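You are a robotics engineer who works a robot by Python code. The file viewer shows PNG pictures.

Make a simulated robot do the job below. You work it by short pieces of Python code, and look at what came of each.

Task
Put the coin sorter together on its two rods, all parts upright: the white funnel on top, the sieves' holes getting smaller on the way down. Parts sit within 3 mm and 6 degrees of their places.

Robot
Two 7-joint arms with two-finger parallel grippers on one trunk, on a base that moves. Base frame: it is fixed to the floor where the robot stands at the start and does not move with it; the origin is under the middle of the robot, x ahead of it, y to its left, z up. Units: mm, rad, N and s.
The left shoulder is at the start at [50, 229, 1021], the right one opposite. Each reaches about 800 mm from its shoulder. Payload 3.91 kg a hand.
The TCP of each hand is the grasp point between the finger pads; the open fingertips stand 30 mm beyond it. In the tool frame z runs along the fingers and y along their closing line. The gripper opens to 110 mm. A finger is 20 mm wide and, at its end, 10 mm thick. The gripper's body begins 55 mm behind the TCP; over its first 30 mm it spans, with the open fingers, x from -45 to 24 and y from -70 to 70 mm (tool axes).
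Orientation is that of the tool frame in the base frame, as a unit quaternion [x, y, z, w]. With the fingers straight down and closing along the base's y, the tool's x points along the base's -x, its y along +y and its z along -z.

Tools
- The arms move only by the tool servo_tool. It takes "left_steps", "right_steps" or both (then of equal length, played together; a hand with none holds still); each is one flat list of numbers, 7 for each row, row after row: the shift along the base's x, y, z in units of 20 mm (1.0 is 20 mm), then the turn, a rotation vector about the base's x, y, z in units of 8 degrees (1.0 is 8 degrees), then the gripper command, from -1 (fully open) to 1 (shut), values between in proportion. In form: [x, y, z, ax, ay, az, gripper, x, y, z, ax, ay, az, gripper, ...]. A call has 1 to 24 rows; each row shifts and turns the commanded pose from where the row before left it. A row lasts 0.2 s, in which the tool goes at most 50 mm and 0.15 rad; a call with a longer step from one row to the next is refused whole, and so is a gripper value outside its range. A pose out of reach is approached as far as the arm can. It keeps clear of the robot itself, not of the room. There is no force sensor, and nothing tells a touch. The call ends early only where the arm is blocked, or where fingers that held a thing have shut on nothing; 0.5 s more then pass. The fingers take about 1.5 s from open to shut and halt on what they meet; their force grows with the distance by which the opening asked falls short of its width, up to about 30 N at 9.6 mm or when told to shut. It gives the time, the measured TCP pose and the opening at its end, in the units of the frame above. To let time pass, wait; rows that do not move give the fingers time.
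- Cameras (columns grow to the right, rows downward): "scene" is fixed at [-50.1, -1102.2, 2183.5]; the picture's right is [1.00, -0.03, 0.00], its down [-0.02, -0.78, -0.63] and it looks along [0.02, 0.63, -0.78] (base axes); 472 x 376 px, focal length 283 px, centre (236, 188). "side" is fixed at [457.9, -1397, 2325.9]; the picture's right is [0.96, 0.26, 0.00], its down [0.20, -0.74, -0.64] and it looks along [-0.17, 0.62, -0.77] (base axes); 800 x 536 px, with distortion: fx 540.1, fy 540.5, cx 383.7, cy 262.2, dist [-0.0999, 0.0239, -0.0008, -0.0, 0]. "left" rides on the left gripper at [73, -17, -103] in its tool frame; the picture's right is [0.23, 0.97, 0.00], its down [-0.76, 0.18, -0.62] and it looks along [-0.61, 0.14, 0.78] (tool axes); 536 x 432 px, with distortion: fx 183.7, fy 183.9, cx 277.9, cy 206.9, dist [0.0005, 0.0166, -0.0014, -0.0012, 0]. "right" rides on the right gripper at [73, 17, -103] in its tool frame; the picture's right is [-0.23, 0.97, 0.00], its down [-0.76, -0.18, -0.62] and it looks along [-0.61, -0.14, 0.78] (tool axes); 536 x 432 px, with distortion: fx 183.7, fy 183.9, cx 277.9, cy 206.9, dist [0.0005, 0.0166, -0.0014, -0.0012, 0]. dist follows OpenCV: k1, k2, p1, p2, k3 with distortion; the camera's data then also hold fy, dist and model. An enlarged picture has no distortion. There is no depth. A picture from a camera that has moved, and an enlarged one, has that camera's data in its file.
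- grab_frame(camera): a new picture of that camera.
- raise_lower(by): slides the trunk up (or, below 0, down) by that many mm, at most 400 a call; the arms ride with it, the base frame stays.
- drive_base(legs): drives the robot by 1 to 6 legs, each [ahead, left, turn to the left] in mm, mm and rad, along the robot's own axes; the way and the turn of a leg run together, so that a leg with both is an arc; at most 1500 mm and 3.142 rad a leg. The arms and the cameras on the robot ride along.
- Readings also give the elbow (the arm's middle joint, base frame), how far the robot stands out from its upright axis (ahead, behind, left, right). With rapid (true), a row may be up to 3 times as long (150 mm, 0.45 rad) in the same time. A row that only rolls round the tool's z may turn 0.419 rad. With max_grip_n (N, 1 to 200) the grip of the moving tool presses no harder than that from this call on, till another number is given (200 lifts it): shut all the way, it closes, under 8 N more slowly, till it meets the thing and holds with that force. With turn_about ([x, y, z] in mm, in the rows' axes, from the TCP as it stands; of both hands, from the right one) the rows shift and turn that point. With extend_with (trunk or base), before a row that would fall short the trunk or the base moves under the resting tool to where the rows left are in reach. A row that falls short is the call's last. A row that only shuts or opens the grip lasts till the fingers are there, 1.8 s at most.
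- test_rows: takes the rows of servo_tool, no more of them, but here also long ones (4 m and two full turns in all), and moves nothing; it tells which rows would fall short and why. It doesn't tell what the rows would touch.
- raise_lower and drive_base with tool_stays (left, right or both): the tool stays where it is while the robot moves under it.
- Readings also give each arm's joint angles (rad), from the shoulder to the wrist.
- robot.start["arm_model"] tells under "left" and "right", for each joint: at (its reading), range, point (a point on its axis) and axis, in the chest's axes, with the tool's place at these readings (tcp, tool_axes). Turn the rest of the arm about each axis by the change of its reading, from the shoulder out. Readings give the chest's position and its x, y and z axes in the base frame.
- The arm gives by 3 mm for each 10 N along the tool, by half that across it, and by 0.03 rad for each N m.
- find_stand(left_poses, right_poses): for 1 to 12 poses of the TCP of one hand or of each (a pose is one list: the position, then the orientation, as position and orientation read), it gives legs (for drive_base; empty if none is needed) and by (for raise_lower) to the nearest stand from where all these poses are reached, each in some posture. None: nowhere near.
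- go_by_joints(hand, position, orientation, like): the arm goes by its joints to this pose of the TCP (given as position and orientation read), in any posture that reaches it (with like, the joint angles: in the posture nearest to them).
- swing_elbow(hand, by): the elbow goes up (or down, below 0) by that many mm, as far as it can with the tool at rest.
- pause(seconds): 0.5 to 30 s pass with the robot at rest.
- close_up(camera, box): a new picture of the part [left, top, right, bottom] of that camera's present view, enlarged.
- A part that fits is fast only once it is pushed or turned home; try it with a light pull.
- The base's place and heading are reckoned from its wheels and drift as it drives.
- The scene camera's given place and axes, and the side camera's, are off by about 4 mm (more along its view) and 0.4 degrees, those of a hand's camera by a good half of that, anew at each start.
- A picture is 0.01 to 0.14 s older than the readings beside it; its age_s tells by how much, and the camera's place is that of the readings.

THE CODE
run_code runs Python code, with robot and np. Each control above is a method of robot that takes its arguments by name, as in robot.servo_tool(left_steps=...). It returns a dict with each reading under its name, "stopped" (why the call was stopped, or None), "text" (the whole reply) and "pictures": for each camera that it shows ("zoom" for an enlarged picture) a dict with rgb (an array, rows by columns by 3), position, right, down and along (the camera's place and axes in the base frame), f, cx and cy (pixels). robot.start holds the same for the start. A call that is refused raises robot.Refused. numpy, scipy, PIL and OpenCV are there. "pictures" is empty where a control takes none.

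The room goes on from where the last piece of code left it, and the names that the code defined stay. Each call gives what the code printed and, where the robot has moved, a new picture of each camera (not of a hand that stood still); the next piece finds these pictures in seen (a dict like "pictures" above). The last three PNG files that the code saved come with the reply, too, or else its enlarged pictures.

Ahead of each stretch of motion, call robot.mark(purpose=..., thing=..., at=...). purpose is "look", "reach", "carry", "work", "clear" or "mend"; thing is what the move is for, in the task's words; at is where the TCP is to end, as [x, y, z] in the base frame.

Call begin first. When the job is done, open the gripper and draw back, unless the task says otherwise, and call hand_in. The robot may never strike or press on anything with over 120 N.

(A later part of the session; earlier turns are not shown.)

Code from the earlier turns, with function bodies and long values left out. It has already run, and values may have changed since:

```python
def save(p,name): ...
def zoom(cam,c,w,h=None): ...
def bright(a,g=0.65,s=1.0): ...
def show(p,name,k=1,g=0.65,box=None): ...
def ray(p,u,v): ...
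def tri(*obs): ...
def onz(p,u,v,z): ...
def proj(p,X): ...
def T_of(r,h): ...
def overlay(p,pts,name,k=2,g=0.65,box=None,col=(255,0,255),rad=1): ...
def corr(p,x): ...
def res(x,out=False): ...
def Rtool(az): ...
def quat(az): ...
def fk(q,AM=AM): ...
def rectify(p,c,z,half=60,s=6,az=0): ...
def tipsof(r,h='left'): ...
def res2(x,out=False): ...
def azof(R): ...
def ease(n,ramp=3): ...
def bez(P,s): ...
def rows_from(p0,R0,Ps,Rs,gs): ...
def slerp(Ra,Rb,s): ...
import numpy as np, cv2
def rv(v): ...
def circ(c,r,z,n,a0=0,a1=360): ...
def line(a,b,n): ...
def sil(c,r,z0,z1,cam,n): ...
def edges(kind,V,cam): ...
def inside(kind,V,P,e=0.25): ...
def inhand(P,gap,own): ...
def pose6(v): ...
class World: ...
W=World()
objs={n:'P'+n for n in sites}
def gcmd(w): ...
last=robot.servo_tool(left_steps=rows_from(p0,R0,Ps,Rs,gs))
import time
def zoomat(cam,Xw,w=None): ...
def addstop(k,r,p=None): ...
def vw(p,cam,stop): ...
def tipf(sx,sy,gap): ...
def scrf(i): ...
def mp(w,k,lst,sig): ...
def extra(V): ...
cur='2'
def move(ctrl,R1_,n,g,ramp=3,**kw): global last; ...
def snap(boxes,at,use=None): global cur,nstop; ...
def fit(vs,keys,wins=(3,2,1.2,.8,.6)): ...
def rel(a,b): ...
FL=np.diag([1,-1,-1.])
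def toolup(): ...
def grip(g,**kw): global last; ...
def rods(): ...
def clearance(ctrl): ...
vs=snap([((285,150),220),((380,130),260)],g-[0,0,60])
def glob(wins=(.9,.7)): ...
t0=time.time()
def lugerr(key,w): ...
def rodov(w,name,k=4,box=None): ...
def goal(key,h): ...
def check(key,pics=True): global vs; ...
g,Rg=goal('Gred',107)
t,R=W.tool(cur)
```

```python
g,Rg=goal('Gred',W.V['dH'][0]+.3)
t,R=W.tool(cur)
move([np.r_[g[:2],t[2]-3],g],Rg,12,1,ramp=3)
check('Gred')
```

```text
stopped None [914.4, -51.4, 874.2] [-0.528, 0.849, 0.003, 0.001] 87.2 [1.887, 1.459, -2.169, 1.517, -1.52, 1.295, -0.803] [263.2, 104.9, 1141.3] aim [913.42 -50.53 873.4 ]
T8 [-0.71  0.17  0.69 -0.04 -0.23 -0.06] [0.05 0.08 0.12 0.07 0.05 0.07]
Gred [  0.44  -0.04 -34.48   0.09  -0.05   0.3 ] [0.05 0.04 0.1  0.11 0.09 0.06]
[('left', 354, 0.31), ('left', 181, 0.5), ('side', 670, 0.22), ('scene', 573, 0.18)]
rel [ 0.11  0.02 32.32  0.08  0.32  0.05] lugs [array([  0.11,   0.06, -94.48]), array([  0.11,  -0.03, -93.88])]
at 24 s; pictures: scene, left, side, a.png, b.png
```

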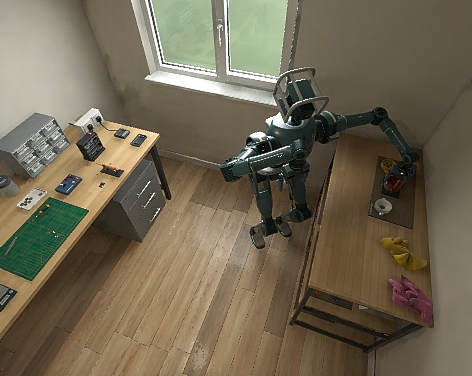

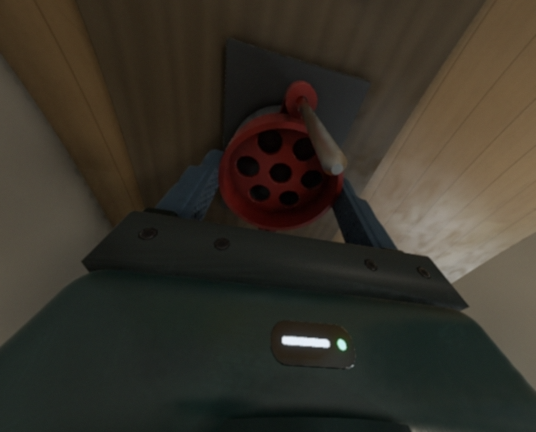

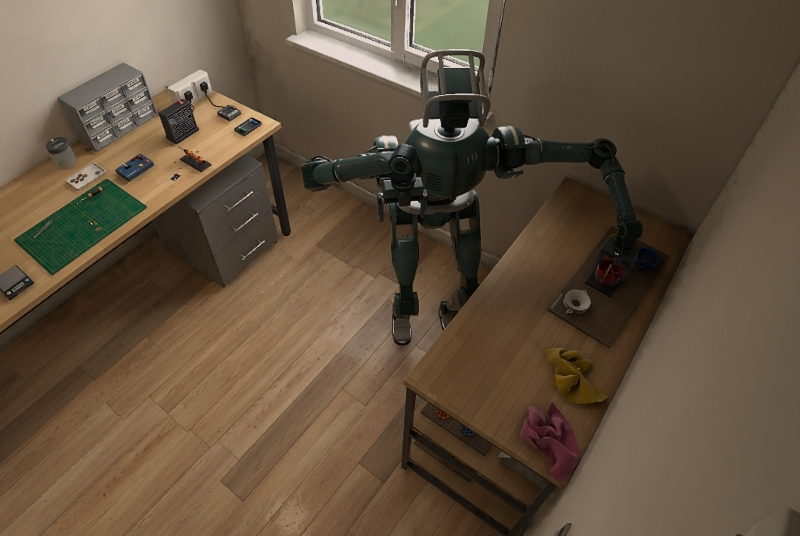

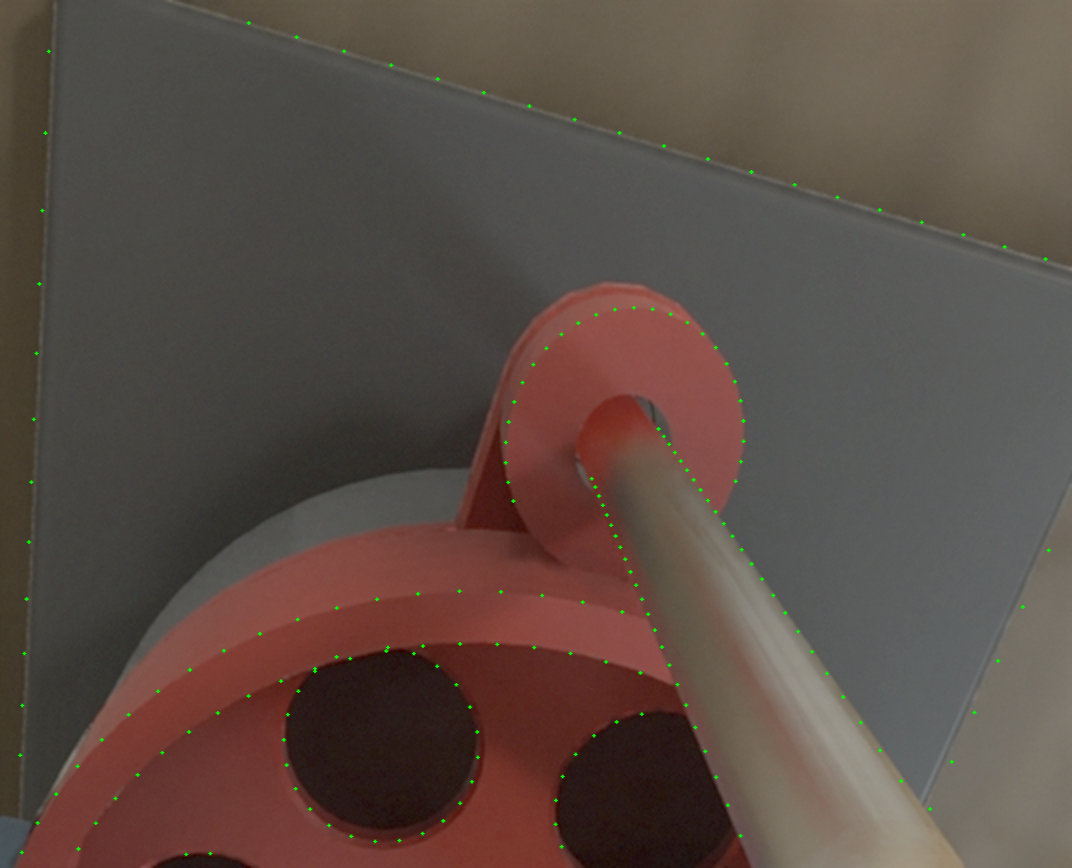

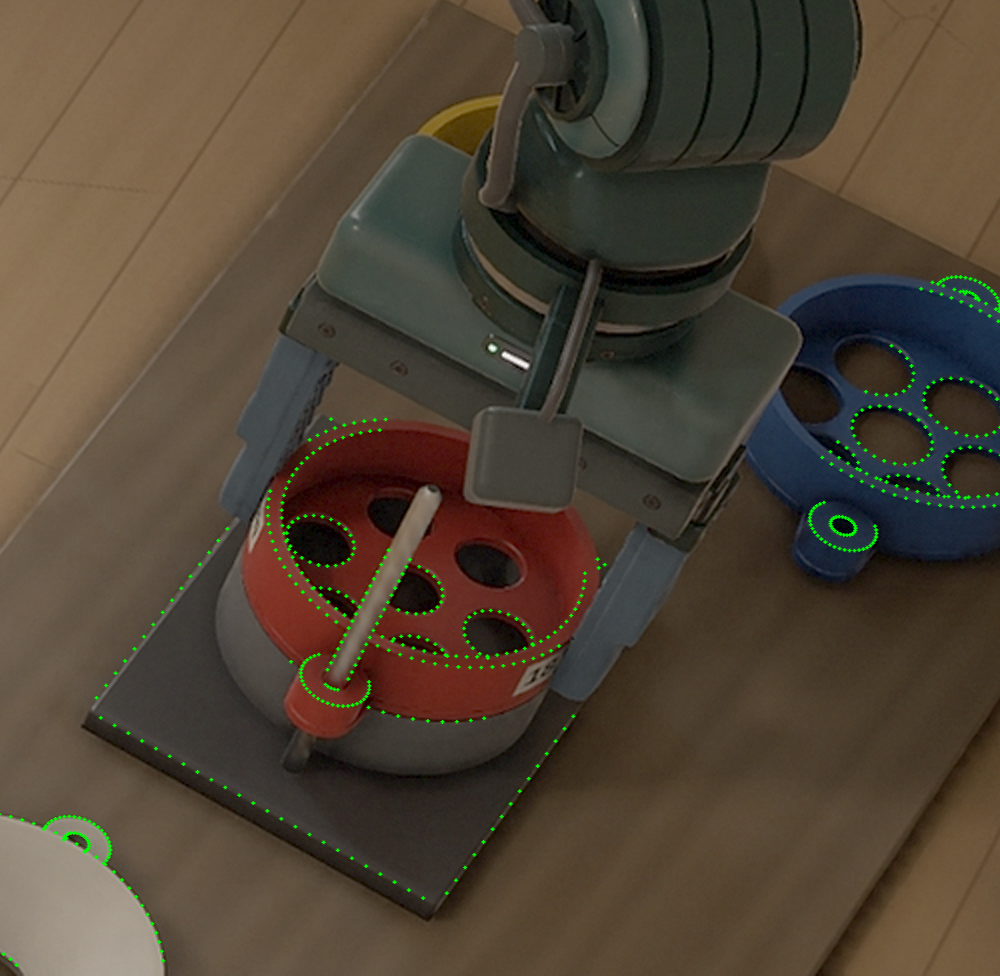

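```python
def path(start,ctrl,R1_,n,g,ramp=3):
    global last
    t,R=start;s_=ease(n,ramp);Ps=bez([t]+list(ctrl),s_)
    last=robot.servo_tool(left_steps=rows_from(t,R,Ps,slerp(R,R1_,s_),g))
    print('stopped',last['stopped'],last['left_position'],last['left_finger_gap'],last['left_joint angles'],last['left_elbow'],'aim',Ps[-1]);assert last['stopped'] is None
    return Ps[-1],R1_
fl=lambda v:[round(float(x),1) for x in v]
def leave(start,name,nxt,ctrl,R1_,n,k):
    """open, then one curve: first k rows draw back, the rest reach on"""
    global last
    t,R=start;s_=ease(n,3);Ps=bez([t]+list(ctrl),s_)
    Rs=slerp(R,R1_,np.clip((s_-s_[k-1])/(1-s_[k-1]),0,1))
    robot.mark(purpose='clear',thing=name,at=fl(t))
    grip(gcmd(98));assert last['left_finger_gap']>95
    robot.mark(purpose='reach',thing=nxt,at=fl(np.r_[Ps[-1][:2],842]))
    last=robot.servo_tool(left_steps=rows_from(t,R,Ps,Rs,gcmd(98)))
    print('stopped',last['stopped'],last['left_position'],last['left_finger_gap'],last['left_joint angles'],last['left_elbow'],'aim',Ps[-1])
t,R=W.tool(cur)
s0=path((t,R),[t-[0,0,1.6]],R,1,1,0)
ty=W.obj('Pyel')[0];g=np.r_[ty[:2],885]
leave(s0,'red sieve','yellow sieve',[t+[0,0,70],t+[0,0,130],g+[0,0,110],g],Rtool(W.V['Pyel'][5]),14,4)
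W.add('Pred3',np.r_[W.V['Pbase'][:2],31,0,0,W.V['Pbase'][5]],[2,2,2,2,2,2]);objs['red']='Pred3'
vs=snap([((270,130),240),((230,60),240)],ty+[-20,-70,50])
fit(vs,['T'+cur,'Pred3']);print(rel(toolup(),W.obj('Pyel')),rel(W.obj('Pred3'),W.obj('Pbase')))
W.draw(vs[0],'a.png',2);W.draw(vs[2],'b.png',2);
```

```text
stopped None [914.4, -51.3, 874.1] 87.2 [1.885, 1.459, -2.168, 1.515, -1.517, 1.292, -0.806] [798.8, 210.9, 1143.1] aim [913.24 -50.77 873.02]
grip None 98.4 [915.3, -52.1, 871.6]
stopped None [962.0, 119.0, 884.7] 98.4 [1.983, 1.899, -2.033, 1.496, -1.689, 1.496, -1.311] [742.4, 327.1, 1101.5] aim [960.57 120.49 885.  ]
Traceback (most recent call last):
  File "code26", line 23, in <module>
    vs=snap([((270,130),240),((230,60),240)],ty+[-20,-70,50])
  File "code18", line 10, in snap
    nstop+=1;cur=str(nstop);ps=[zoom('left',c,w) for c,w in boxes];addstop(cur,last,ps[0])
                                ~~~~^^^^^^^^^^^^
  File "code2", line 5, in zoom
    return robot.close_up(camera=cam,box=[c[0]-w/2,c[1]-h/2,c[0]+w/2,c[1]+h/2])['pictures']['zoom']
           ~~~~~~~~~~~~~~^^^^^^^^^^^^^^^^^^^^^^^^^^^^^^^^^^^^^^^^^^^^^^^^^^^^^^
Refused: -36.71641791044776 is not a number from 0 to 432
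at 28 s; pictures: scene, left, side, 075_zoom.png
```

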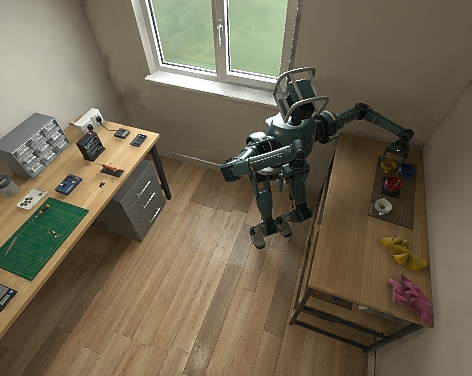

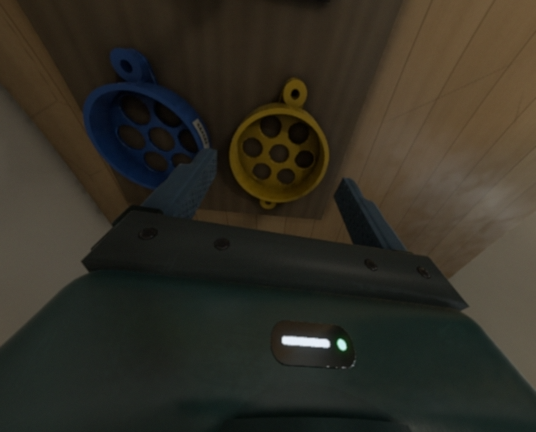

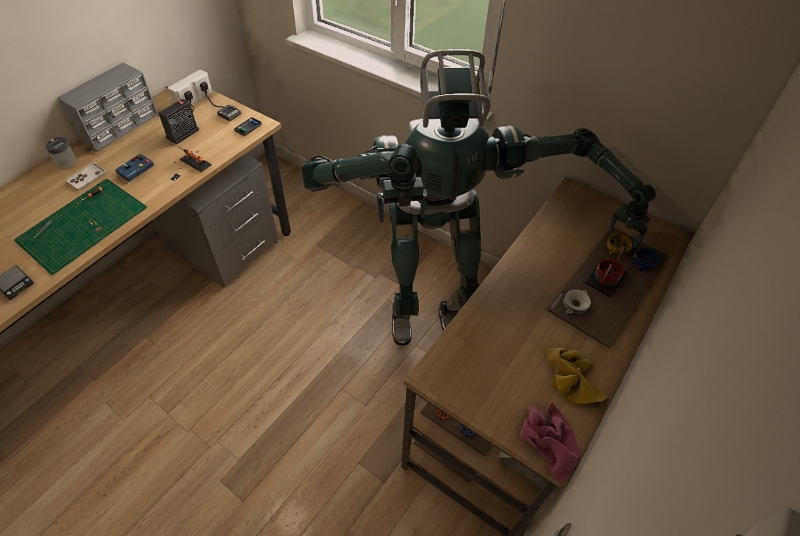

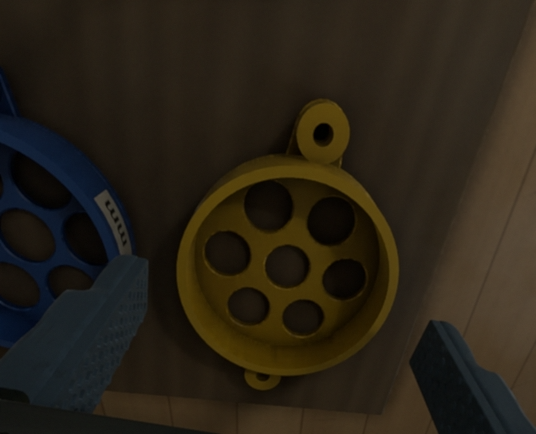

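```python
vs=snap([((275,140),200),((165,115),220)],ty+[-20,-70,50])
fit(vs,['T'+cur,'Pred3']);print(rel(toolup(),W.obj('Pyel')),rel(W.obj('Pred3'),W.obj('Pbase')))
W.draw(vs[0],'a.png',2);W.draw(vs[2],'b.png',2);W.draw(vs[1],'c.png',2);
```

```text
T10 [-1.82  0.59 -0.28 -0.04 -0.11  0.01] [0.06 0.07 0.08 0.05 0.05 0.02]
Pred3 [913.06 -51.07  31.58  -0.04   0.01 244.22] [0.13 0.25 0.27 0.15 0.1  0.12]
[('left', 458, 0.18), ('left', 449, 0.21), ('side', 1250, 0.19), ('scene', 1176, 0.2)]
[ 0.46 -0.18 76.7  -0.21 -0.3   0.04] [ 0.24  0.03 31.58 -0.05  0.01  0.11]
at 28 s; pictures: a.png, b.png, c.png
```

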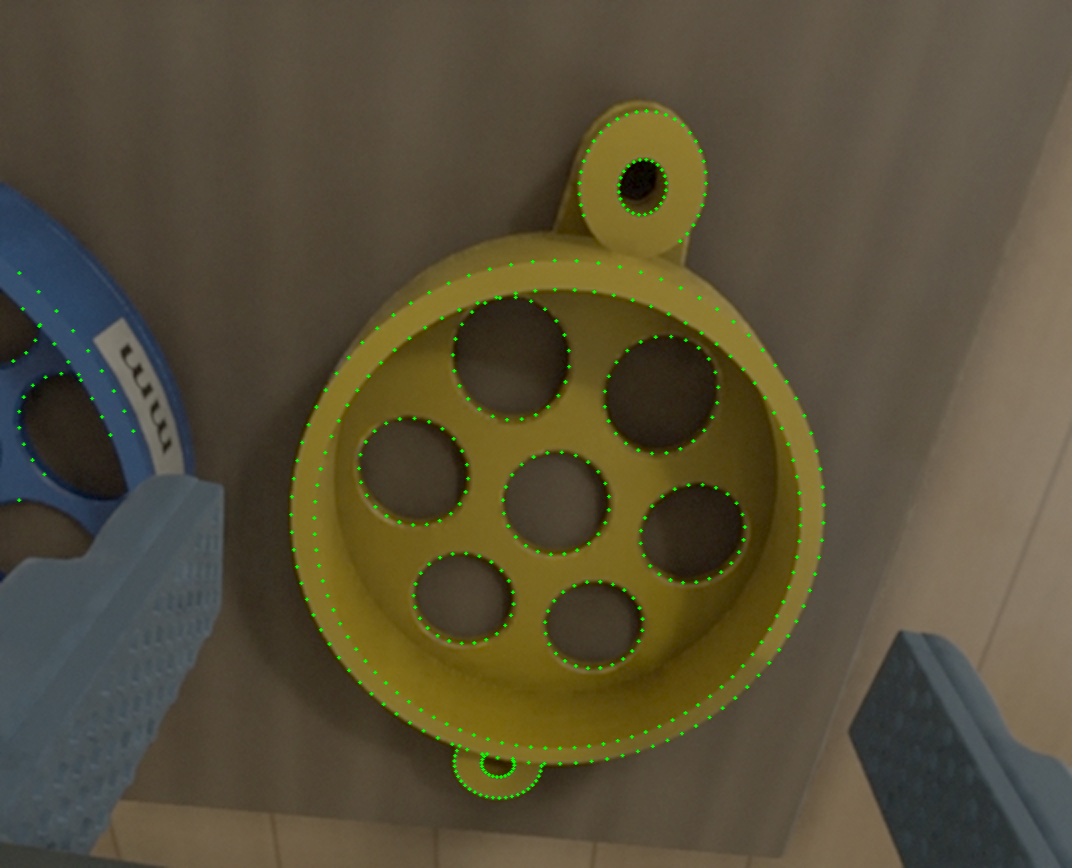

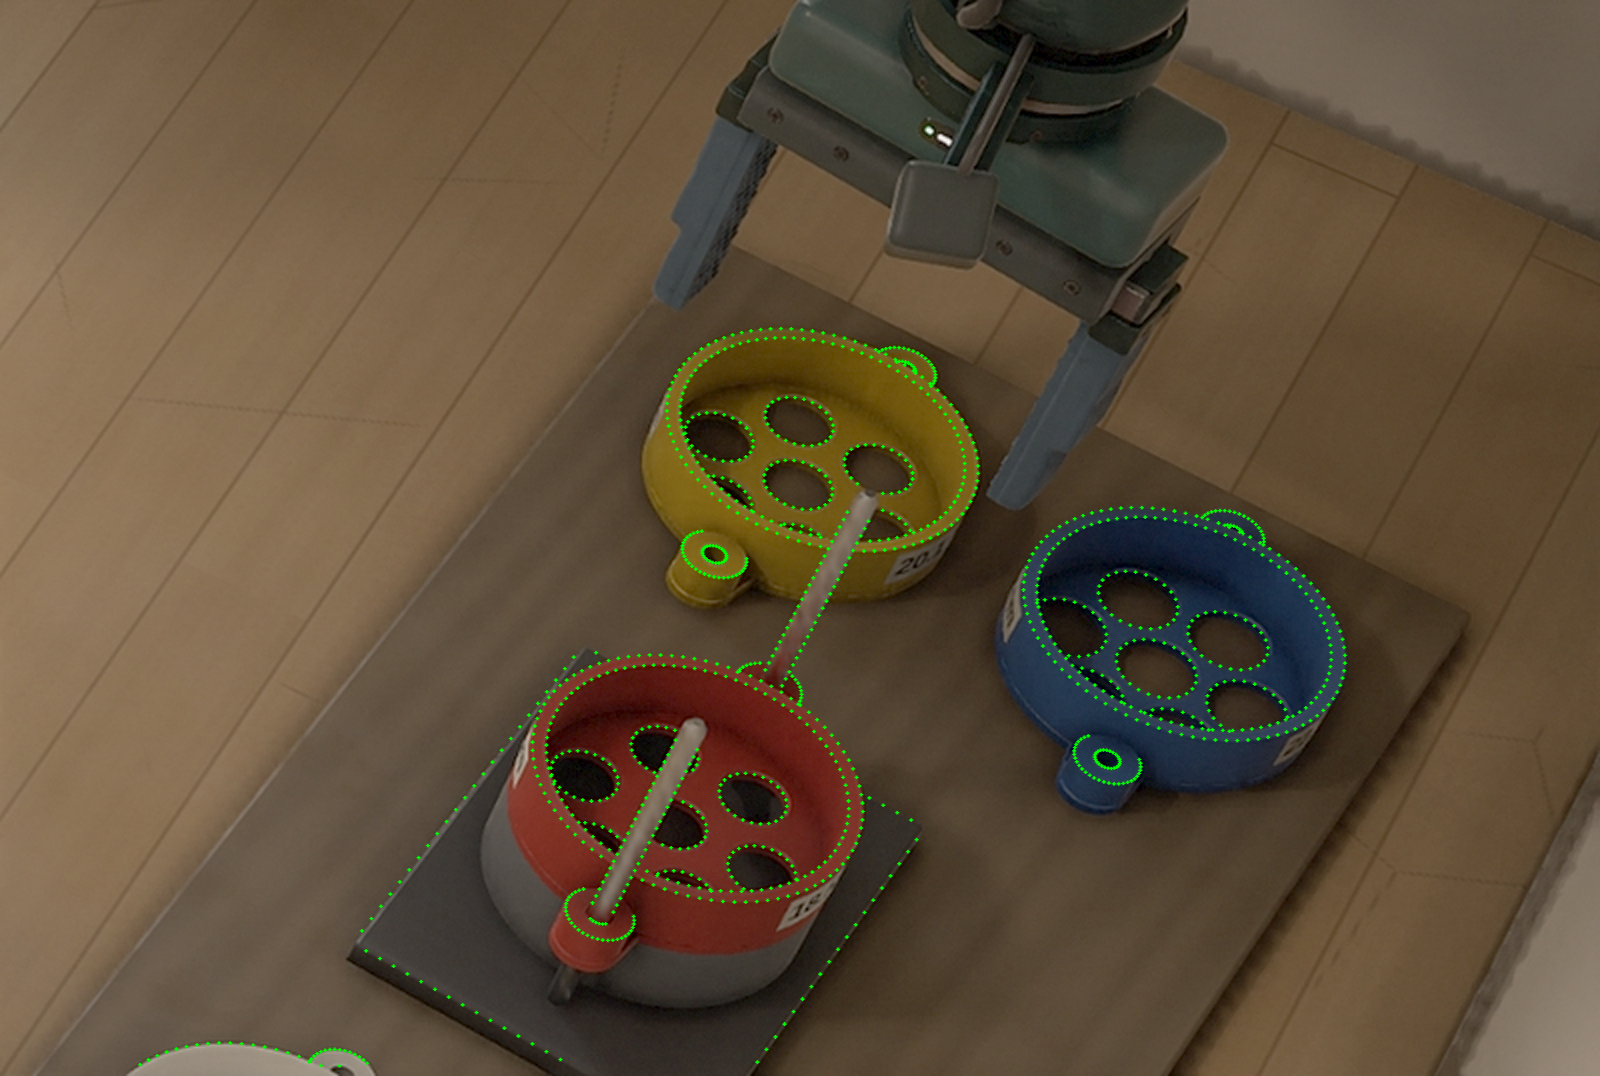

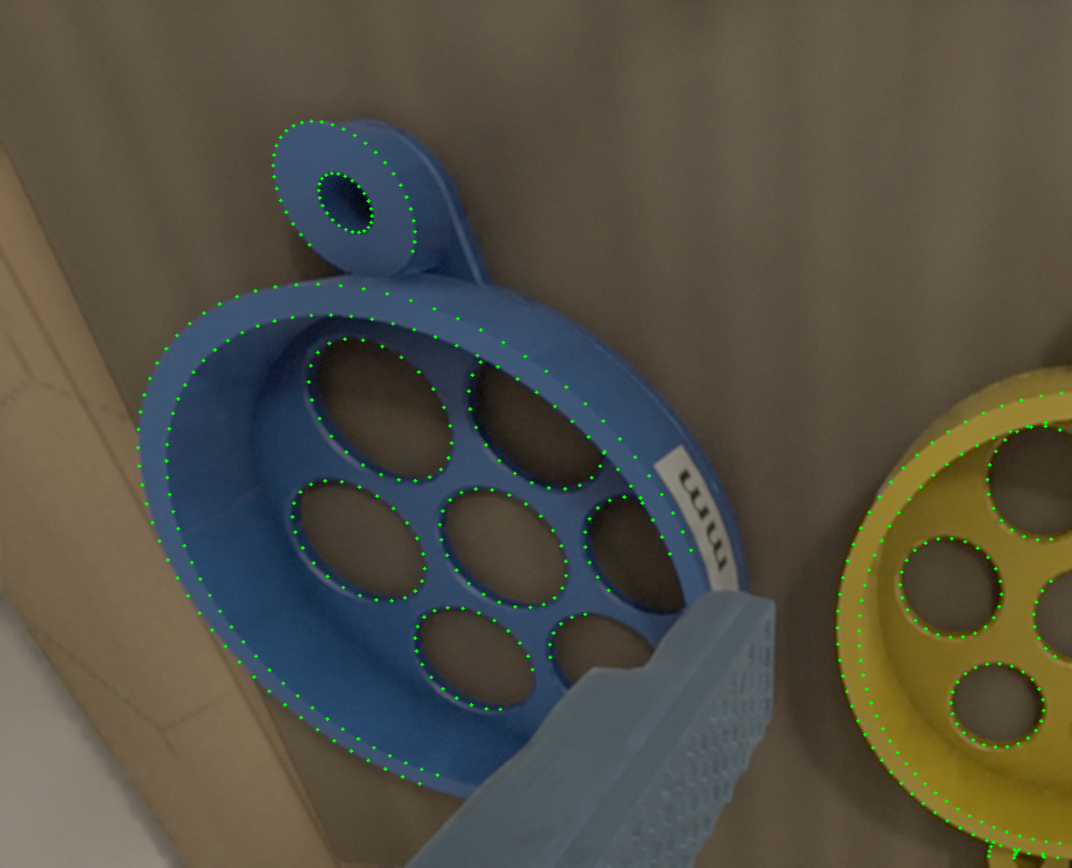

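```python
def inliers(w,kind):
    o=w['obs'];w['obs']=[x for x in o if x[0]==kind];r=W.vres(w,W.V)*w['sig'];w['obs']=o
    return (abs(r)<1).sum()/max(1,len(W.visible(w,kind)[0]))
def pick(kind,name):
    global vs
    key=objs[kind];g=W.obj(key)[0]+[0,0,34];t,R=W.tool(cur)
    robot.mark(purpose='reach',thing=name,at=fl(g))
    move([np.r_[g[:2],t[2]-8],g],Rtool(W.V[key][5]),6,gcmd(98),ramp=2)
    vs=snap([((285,145),240)],g);fit(vs[:1],['T'+cur]);e=rel(toolup(),W.obj(key));q=inliers(vs[0],kind);print(e,q)
    W.draw(vs[0],'c.png',2)
    assert q>.6 and abs(e[:2]).max()<2
def carry(kind,name,seat,n=15):
    e=rel(W.obj(objs[kind]),toolup());key='G'+kind
    W.add(key,[e[0],0,e[2],0,e[4],e[5]],[3,3,3,2,2,2])
    t,R=W.tool(cur);g,Rg=goal(key,136);d=(t-g)*[1,1,0];d/=np.linalg.norm(d)
    ctrl=[t+[0,0,130],t+[0,0,195],g+d*35+[0,0,34],g];print('clear',clearance(ctrl));assert clearance(ctrl)>7
    grip(1,max_grip_n=20);assert 83<last['left_finger_gap']<90
    robot.mark(purpose='carry',thing=name,at=fl(goal(key,seat)[0]))
    move(ctrl,Rg,n,1);objs[kind]=key
    check(key)
pick('yel','yellow sieve');carry('yel','yellow sieve',55)
```

```text
stopped None [961.7, 120.8, 841.4] [-0.486, 0.874, -0.001, 0.0] 98.4 [1.99, 1.883, -2.182, 1.464, -1.676, 1.347, -1.311] [263.2, 104.9, 1141.4] aim [960.57 120.49 841.82]
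T11 [-1.71  0.22  1.06 -0.02 -0.04 -0.01] [0.06 0.05 0.1  0.1  0.11 0.06]
[('left', 355, 0.18)]
[-0.64 -1.13 34.2   0.09  0.03  0.09] 0.9397260273972603
clear 8.70347264275074
grip None 87.1 [961.7, 120.7, 841.5]
stopped None [915.0, -51.2, 977.5] [-0.529, 0.849, 0.004, 0.0] 87.1 [1.904, 1.499, -1.852, 1.539, -1.546, 1.63, -0.805] [263.3, 105.0, 1142.9] aim [913.41 -50.26 978.02]
T12 [-0.68  0.7  -0.61  0.01 -0.02 -0.19] [0.08 0.1  0.1  0.04 0.03 0.04]
Gyel [  0.51   0.01 -33.27   0.    -0.03  -0.14] [0.05 0.04 0.09 0.1  0.09 0.05]
[('left', 596, 0.32), ('left', 307, 0.45), ('side', 1071, 0.21), ('scene', 784, 0.22)]
rel [ -0.26   0.55 135.47  -0.32   0.18  -0.42] lugs [array([-0.26,  0.16,  8.8 ]), array([-0.25,  0.94,  9.13])]
at 34 s; pictures: scene, left, side, c.png, a.png, b.png
```

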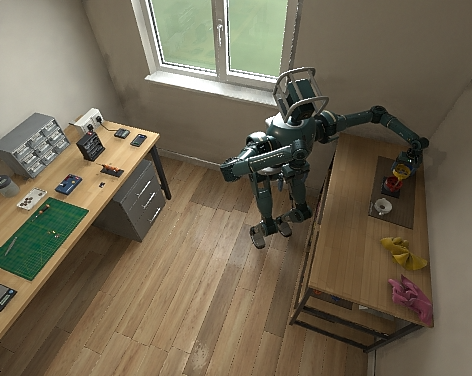

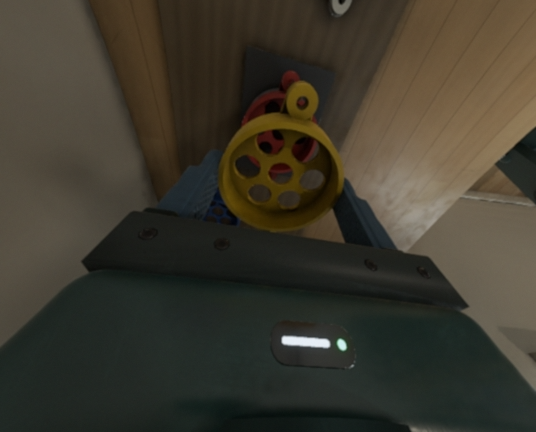

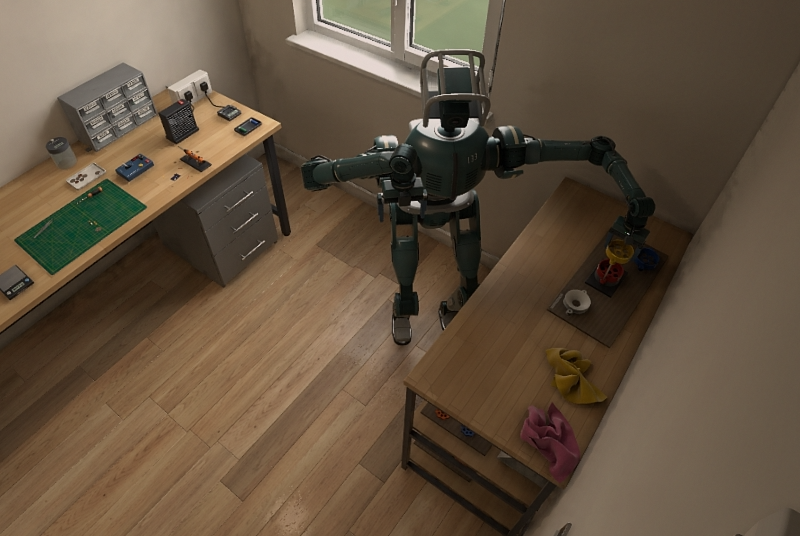

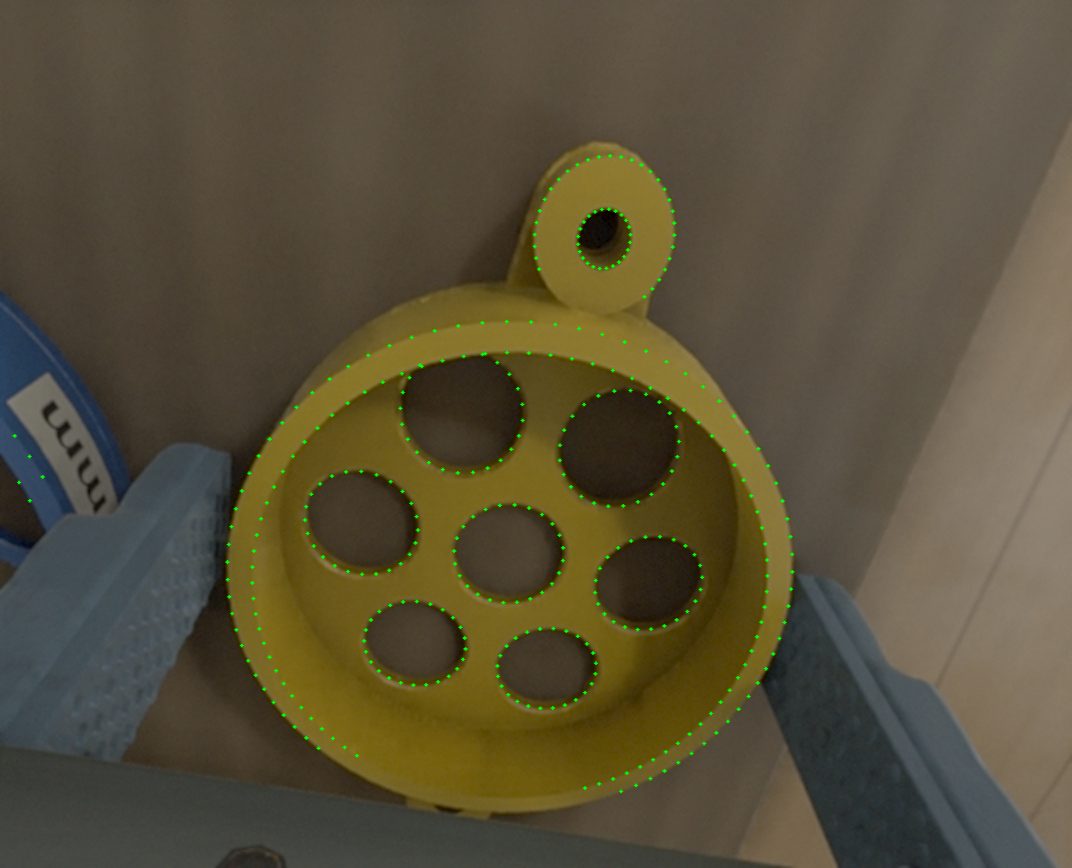

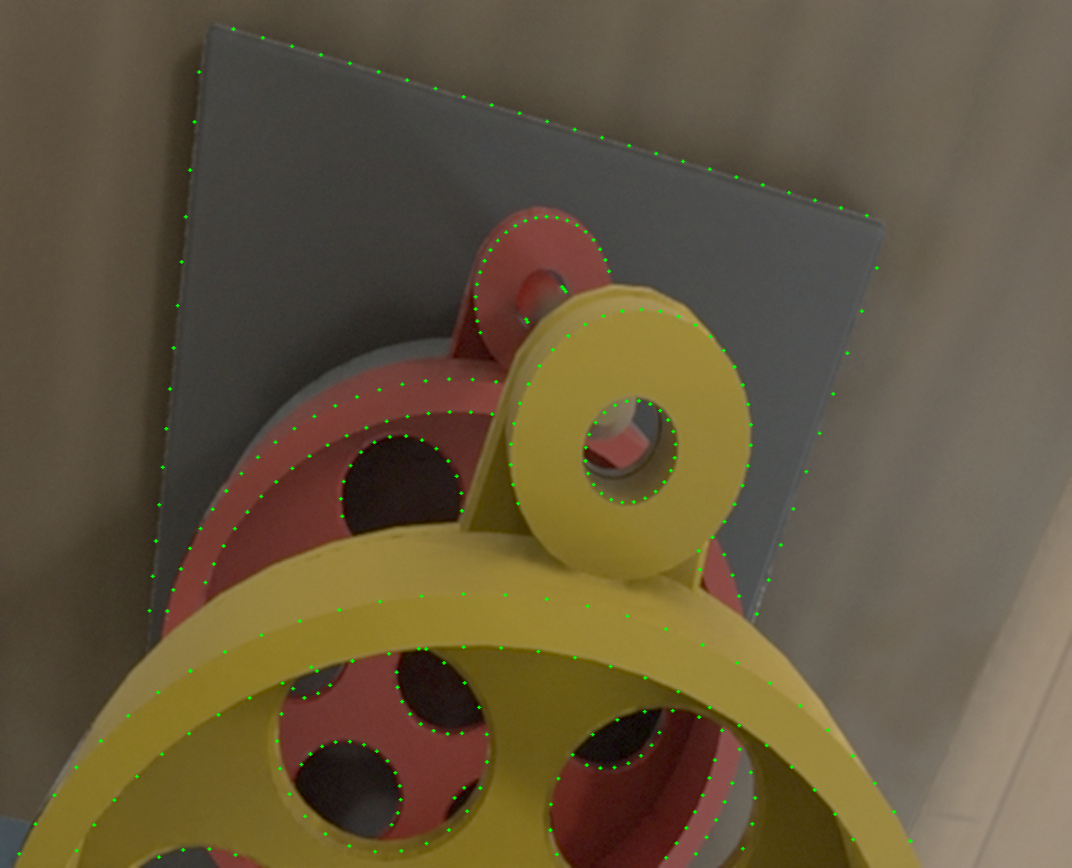

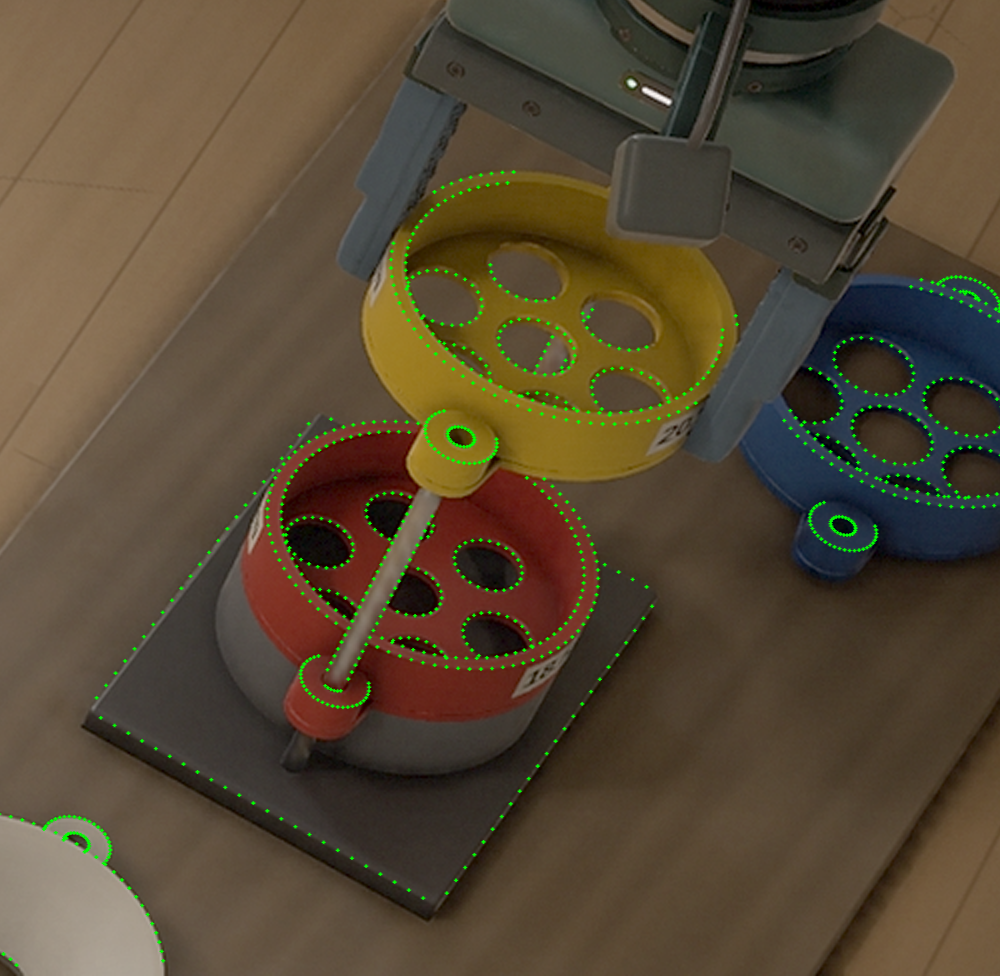

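```python
def thread(key,h=108):
    global last
    t,R=W.tool(cur);g,Rg=goal(key,h);h0=h+t[2]-g[2]
    hs=[h0-(h0-128)*.25,h0-(h0-128)*.6,128,125,122,118.5,114.5,110.5,108];fr=[.6,1,1,1,1,1,1,1,1]
    Ps=[np.r_[t[:2]+(g-t)[:2]*f,g[2]+hh-h] for hh,f in zip(hs,fr)]
    last=robot.servo_tool(left_steps=rows_from(t,R,Ps,slerp(R,Rg,fr),1));print(last['stopped'],last['left_position'],g)
    G0=W.V[key].copy();check(key);d=W.V[key]-G0;print('slip',d)
    assert last['stopped'] is None and abs(d).max()<.8 and all(np.linalg.norm(e[:2])<1.2 and e[2]<-15 for e in lugerr(key,vs[0]))
def seat(key,h,n):
    g,Rg=goal(key,h);t,R=W.tool(cur);move([np.r_[g[:2],t[2]-1],g],Rg,n,1,ramp=2);check(key)
thread('Gyel');seat('Gyel',54.0,9)
```

```text
None [914.2, -50.9, 950.3] [913.34 -50.39 949.09]
T13 [-0.7   0.6  -0.39  0.1  -0.08 -0.03] [0.08 0.1  0.11 0.05 0.04 0.05]
Gyel [  0.48  -0.02 -33.31  -0.06   0.03  -0.12] [0.05 0.04 0.09 0.11 0.09 0.05]
[('left', 494, 0.29), ('left', 273, 0.41), ('side', 974, 0.21), ('scene', 670, 0.21)]
rel [ -0.49   0.51 108.56   0.11   0.07  -0.02] lugs [array([ -0.49,   0.49, -18.01]), array([ -0.49,   0.53, -17.88])]
slip [-0.03 -0.03 -0.04 -0.07  0.06  0.01]
stopped None [915.3, -51.3, 897.1] [-0.53, 0.848, -0.001, 0.0] 87.1 [1.737, 1.491, -1.925, 1.534, -1.552, 1.381, -0.796] [263.0, 105.1, 1143.0] aim [913.34 -50.39 895.12]
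T14 [-1.24  0.53 -0.05  0.13 -0.2   0.02] [0.05 0.07 0.11 0.06 0.04 0.06]
Gyel [  0.48  -0.06 -33.28  -0.15   0.04  -0.11] [0.05 0.04 0.09 0.11 0.09 0.05]
[('left', 407, 0.26), ('left', 202, 0.36), ('side', 737, 0.25), ('scene', 433, 0.24)]
rel [-0.1   0.46 55.71  0.08  0.13 -0.03] lugs [array([ -0.1 ,   0.43, -70.91]), array([ -0.1 ,   0.49, -70.67])]
at 38 s; pictures: scene, left, side, a.png, b.png
```

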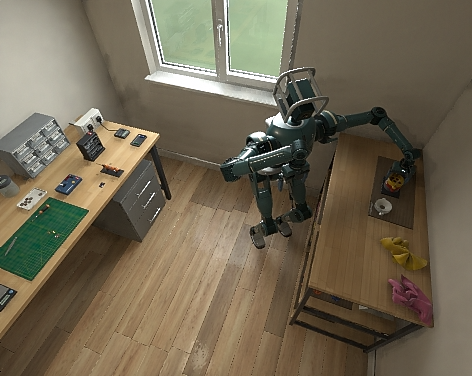

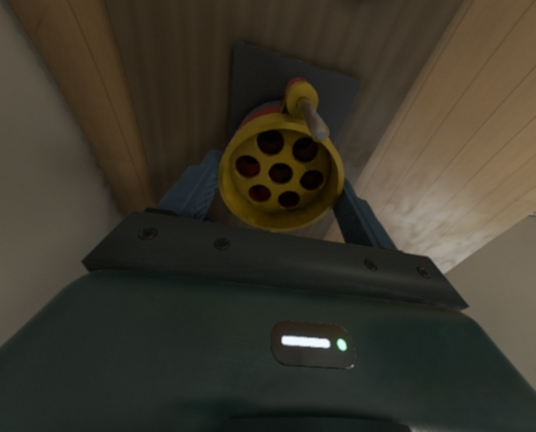

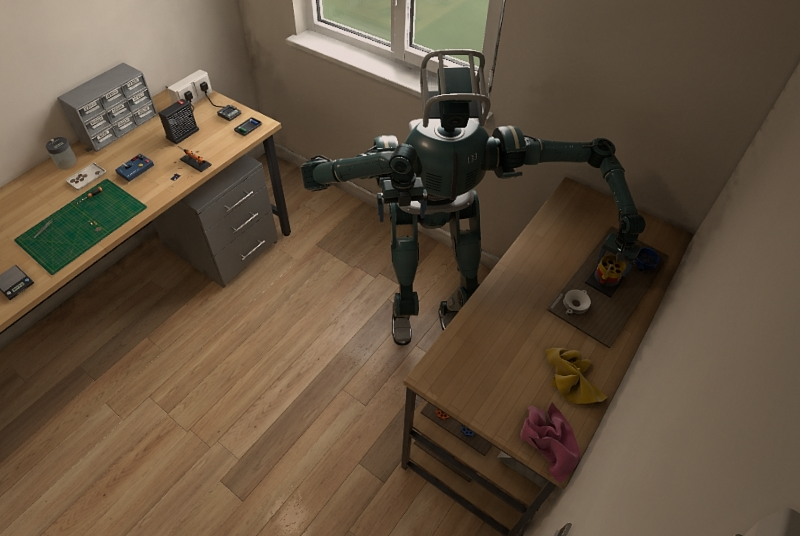

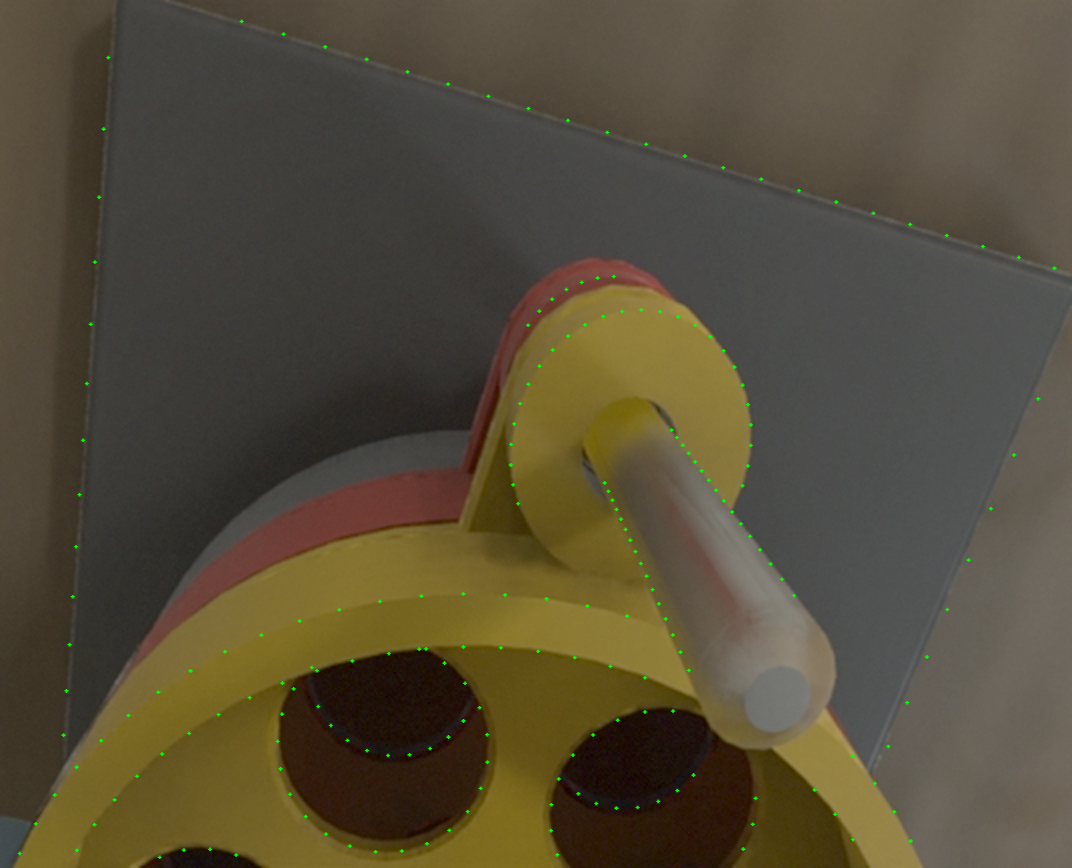

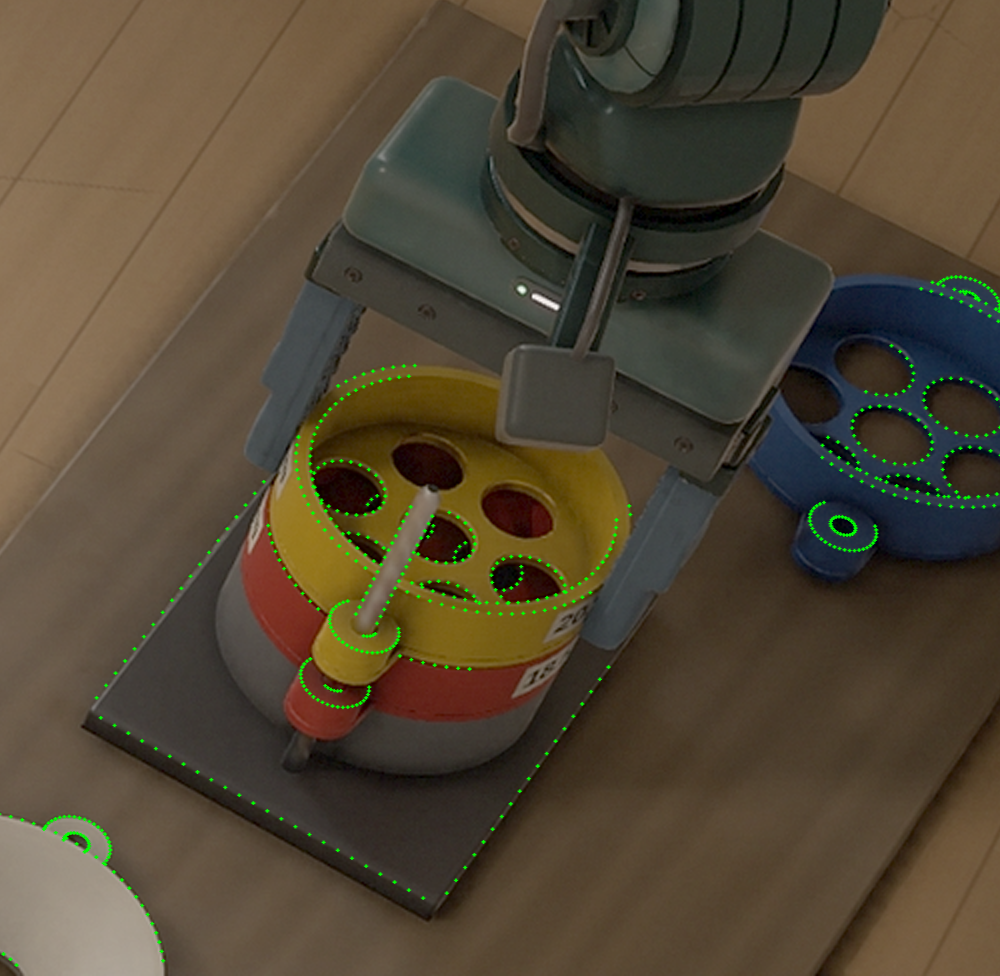

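```python
def handclear(start,ctrl,R1_):
    t,R=start;s_=np.linspace(0,1,120);Ps=bez([t]+list(ctrl),s_);Rs=slerp(R,R1_,np.clip((s_-.2)/.8,0,1));out=[]
    Q=np.vstack([r-np.outer(np.arange(0,100,3),[0,0,1]) for r in rods()])
    B=[([-10,49,-55],[10,65,30]),([-10,-65,-55],[10,-49,30]),([-45,-70,-130],[24,70,-55]),([20,-42,-140],[102,0,-90])]
    for lo,hi in B:
        out.append(min(np.linalg.norm(np.maximum(0,np.maximum(lo-(Q-p)@r,(Q-p)@r-hi)),axis=1).min() for p,r in zip(Ps,Rs)))
    return np.array(out)
t,R=W.tool(cur);ty=W.obj('Pblue')[0];g=np.r_[ty[:2],885];ctrl=[t+[0,0,65],t+[0,0,120],g+[0,0,110],g];Rn=Rtool(W.V['Pblue'][5])
c=handclear((t,R),ctrl,Rn);print(c);assert c.min()>12
leave((t,R),'yellow sieve','blue sieve',ctrl,Rn,14,4)
W.add('Pyel3',np.r_[W.V['Pbase'][:2],55,0,0,W.V['Pbase'][5]],[2,2,2,2,2,2]);objs['yel']='Pyel3'
vs=snap([((275,140),200)],ty+[-60,-60,50])
fit(vs,['T'+cur,'Pyel3']);print(rel(toolup(),W.obj('Pblue')),inliers(vs[0],'blue'),rel(W.obj('Pyel3'),W.obj('Pbase')))
W.draw(vs[0],'a.png',2);W.draw(vs[1],'b.png',2);
```

```text
[25.41 62.32 19.13 52.41]
grip None 98.0 [913.5, -51.2, 895.0]
stopped None [1060.6, 69.8, 882.9] 98.0 [1.703, 1.433, -2.054, 0.819, -1.311, 1.33, -1.417] [799.1, 203.8, 1139.6] aim [1059.57   72.5   885.  ]
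T15 [-0.93  1.41  0.92  0.08 -0.01 -0.01] [0.13 0.1  0.13 0.11 0.11 0.06]
Pyel3 [913.1  -51.57  56.37   0.04   0.01 244.17] [0.13 0.25 0.26 0.15 0.1  0.11]
[('left', 423, 0.18), ('side', 963, 0.15), ('scene', 889, 0.21)]
[ 1.1  -0.06 75.83 -0.12  0.02  0.12] 0.8959276018099548 [ 0.67  0.28 56.37  0.04  0.01  0.06]
at 42 s; pictures: scene, left, side, a.png, b.png
```

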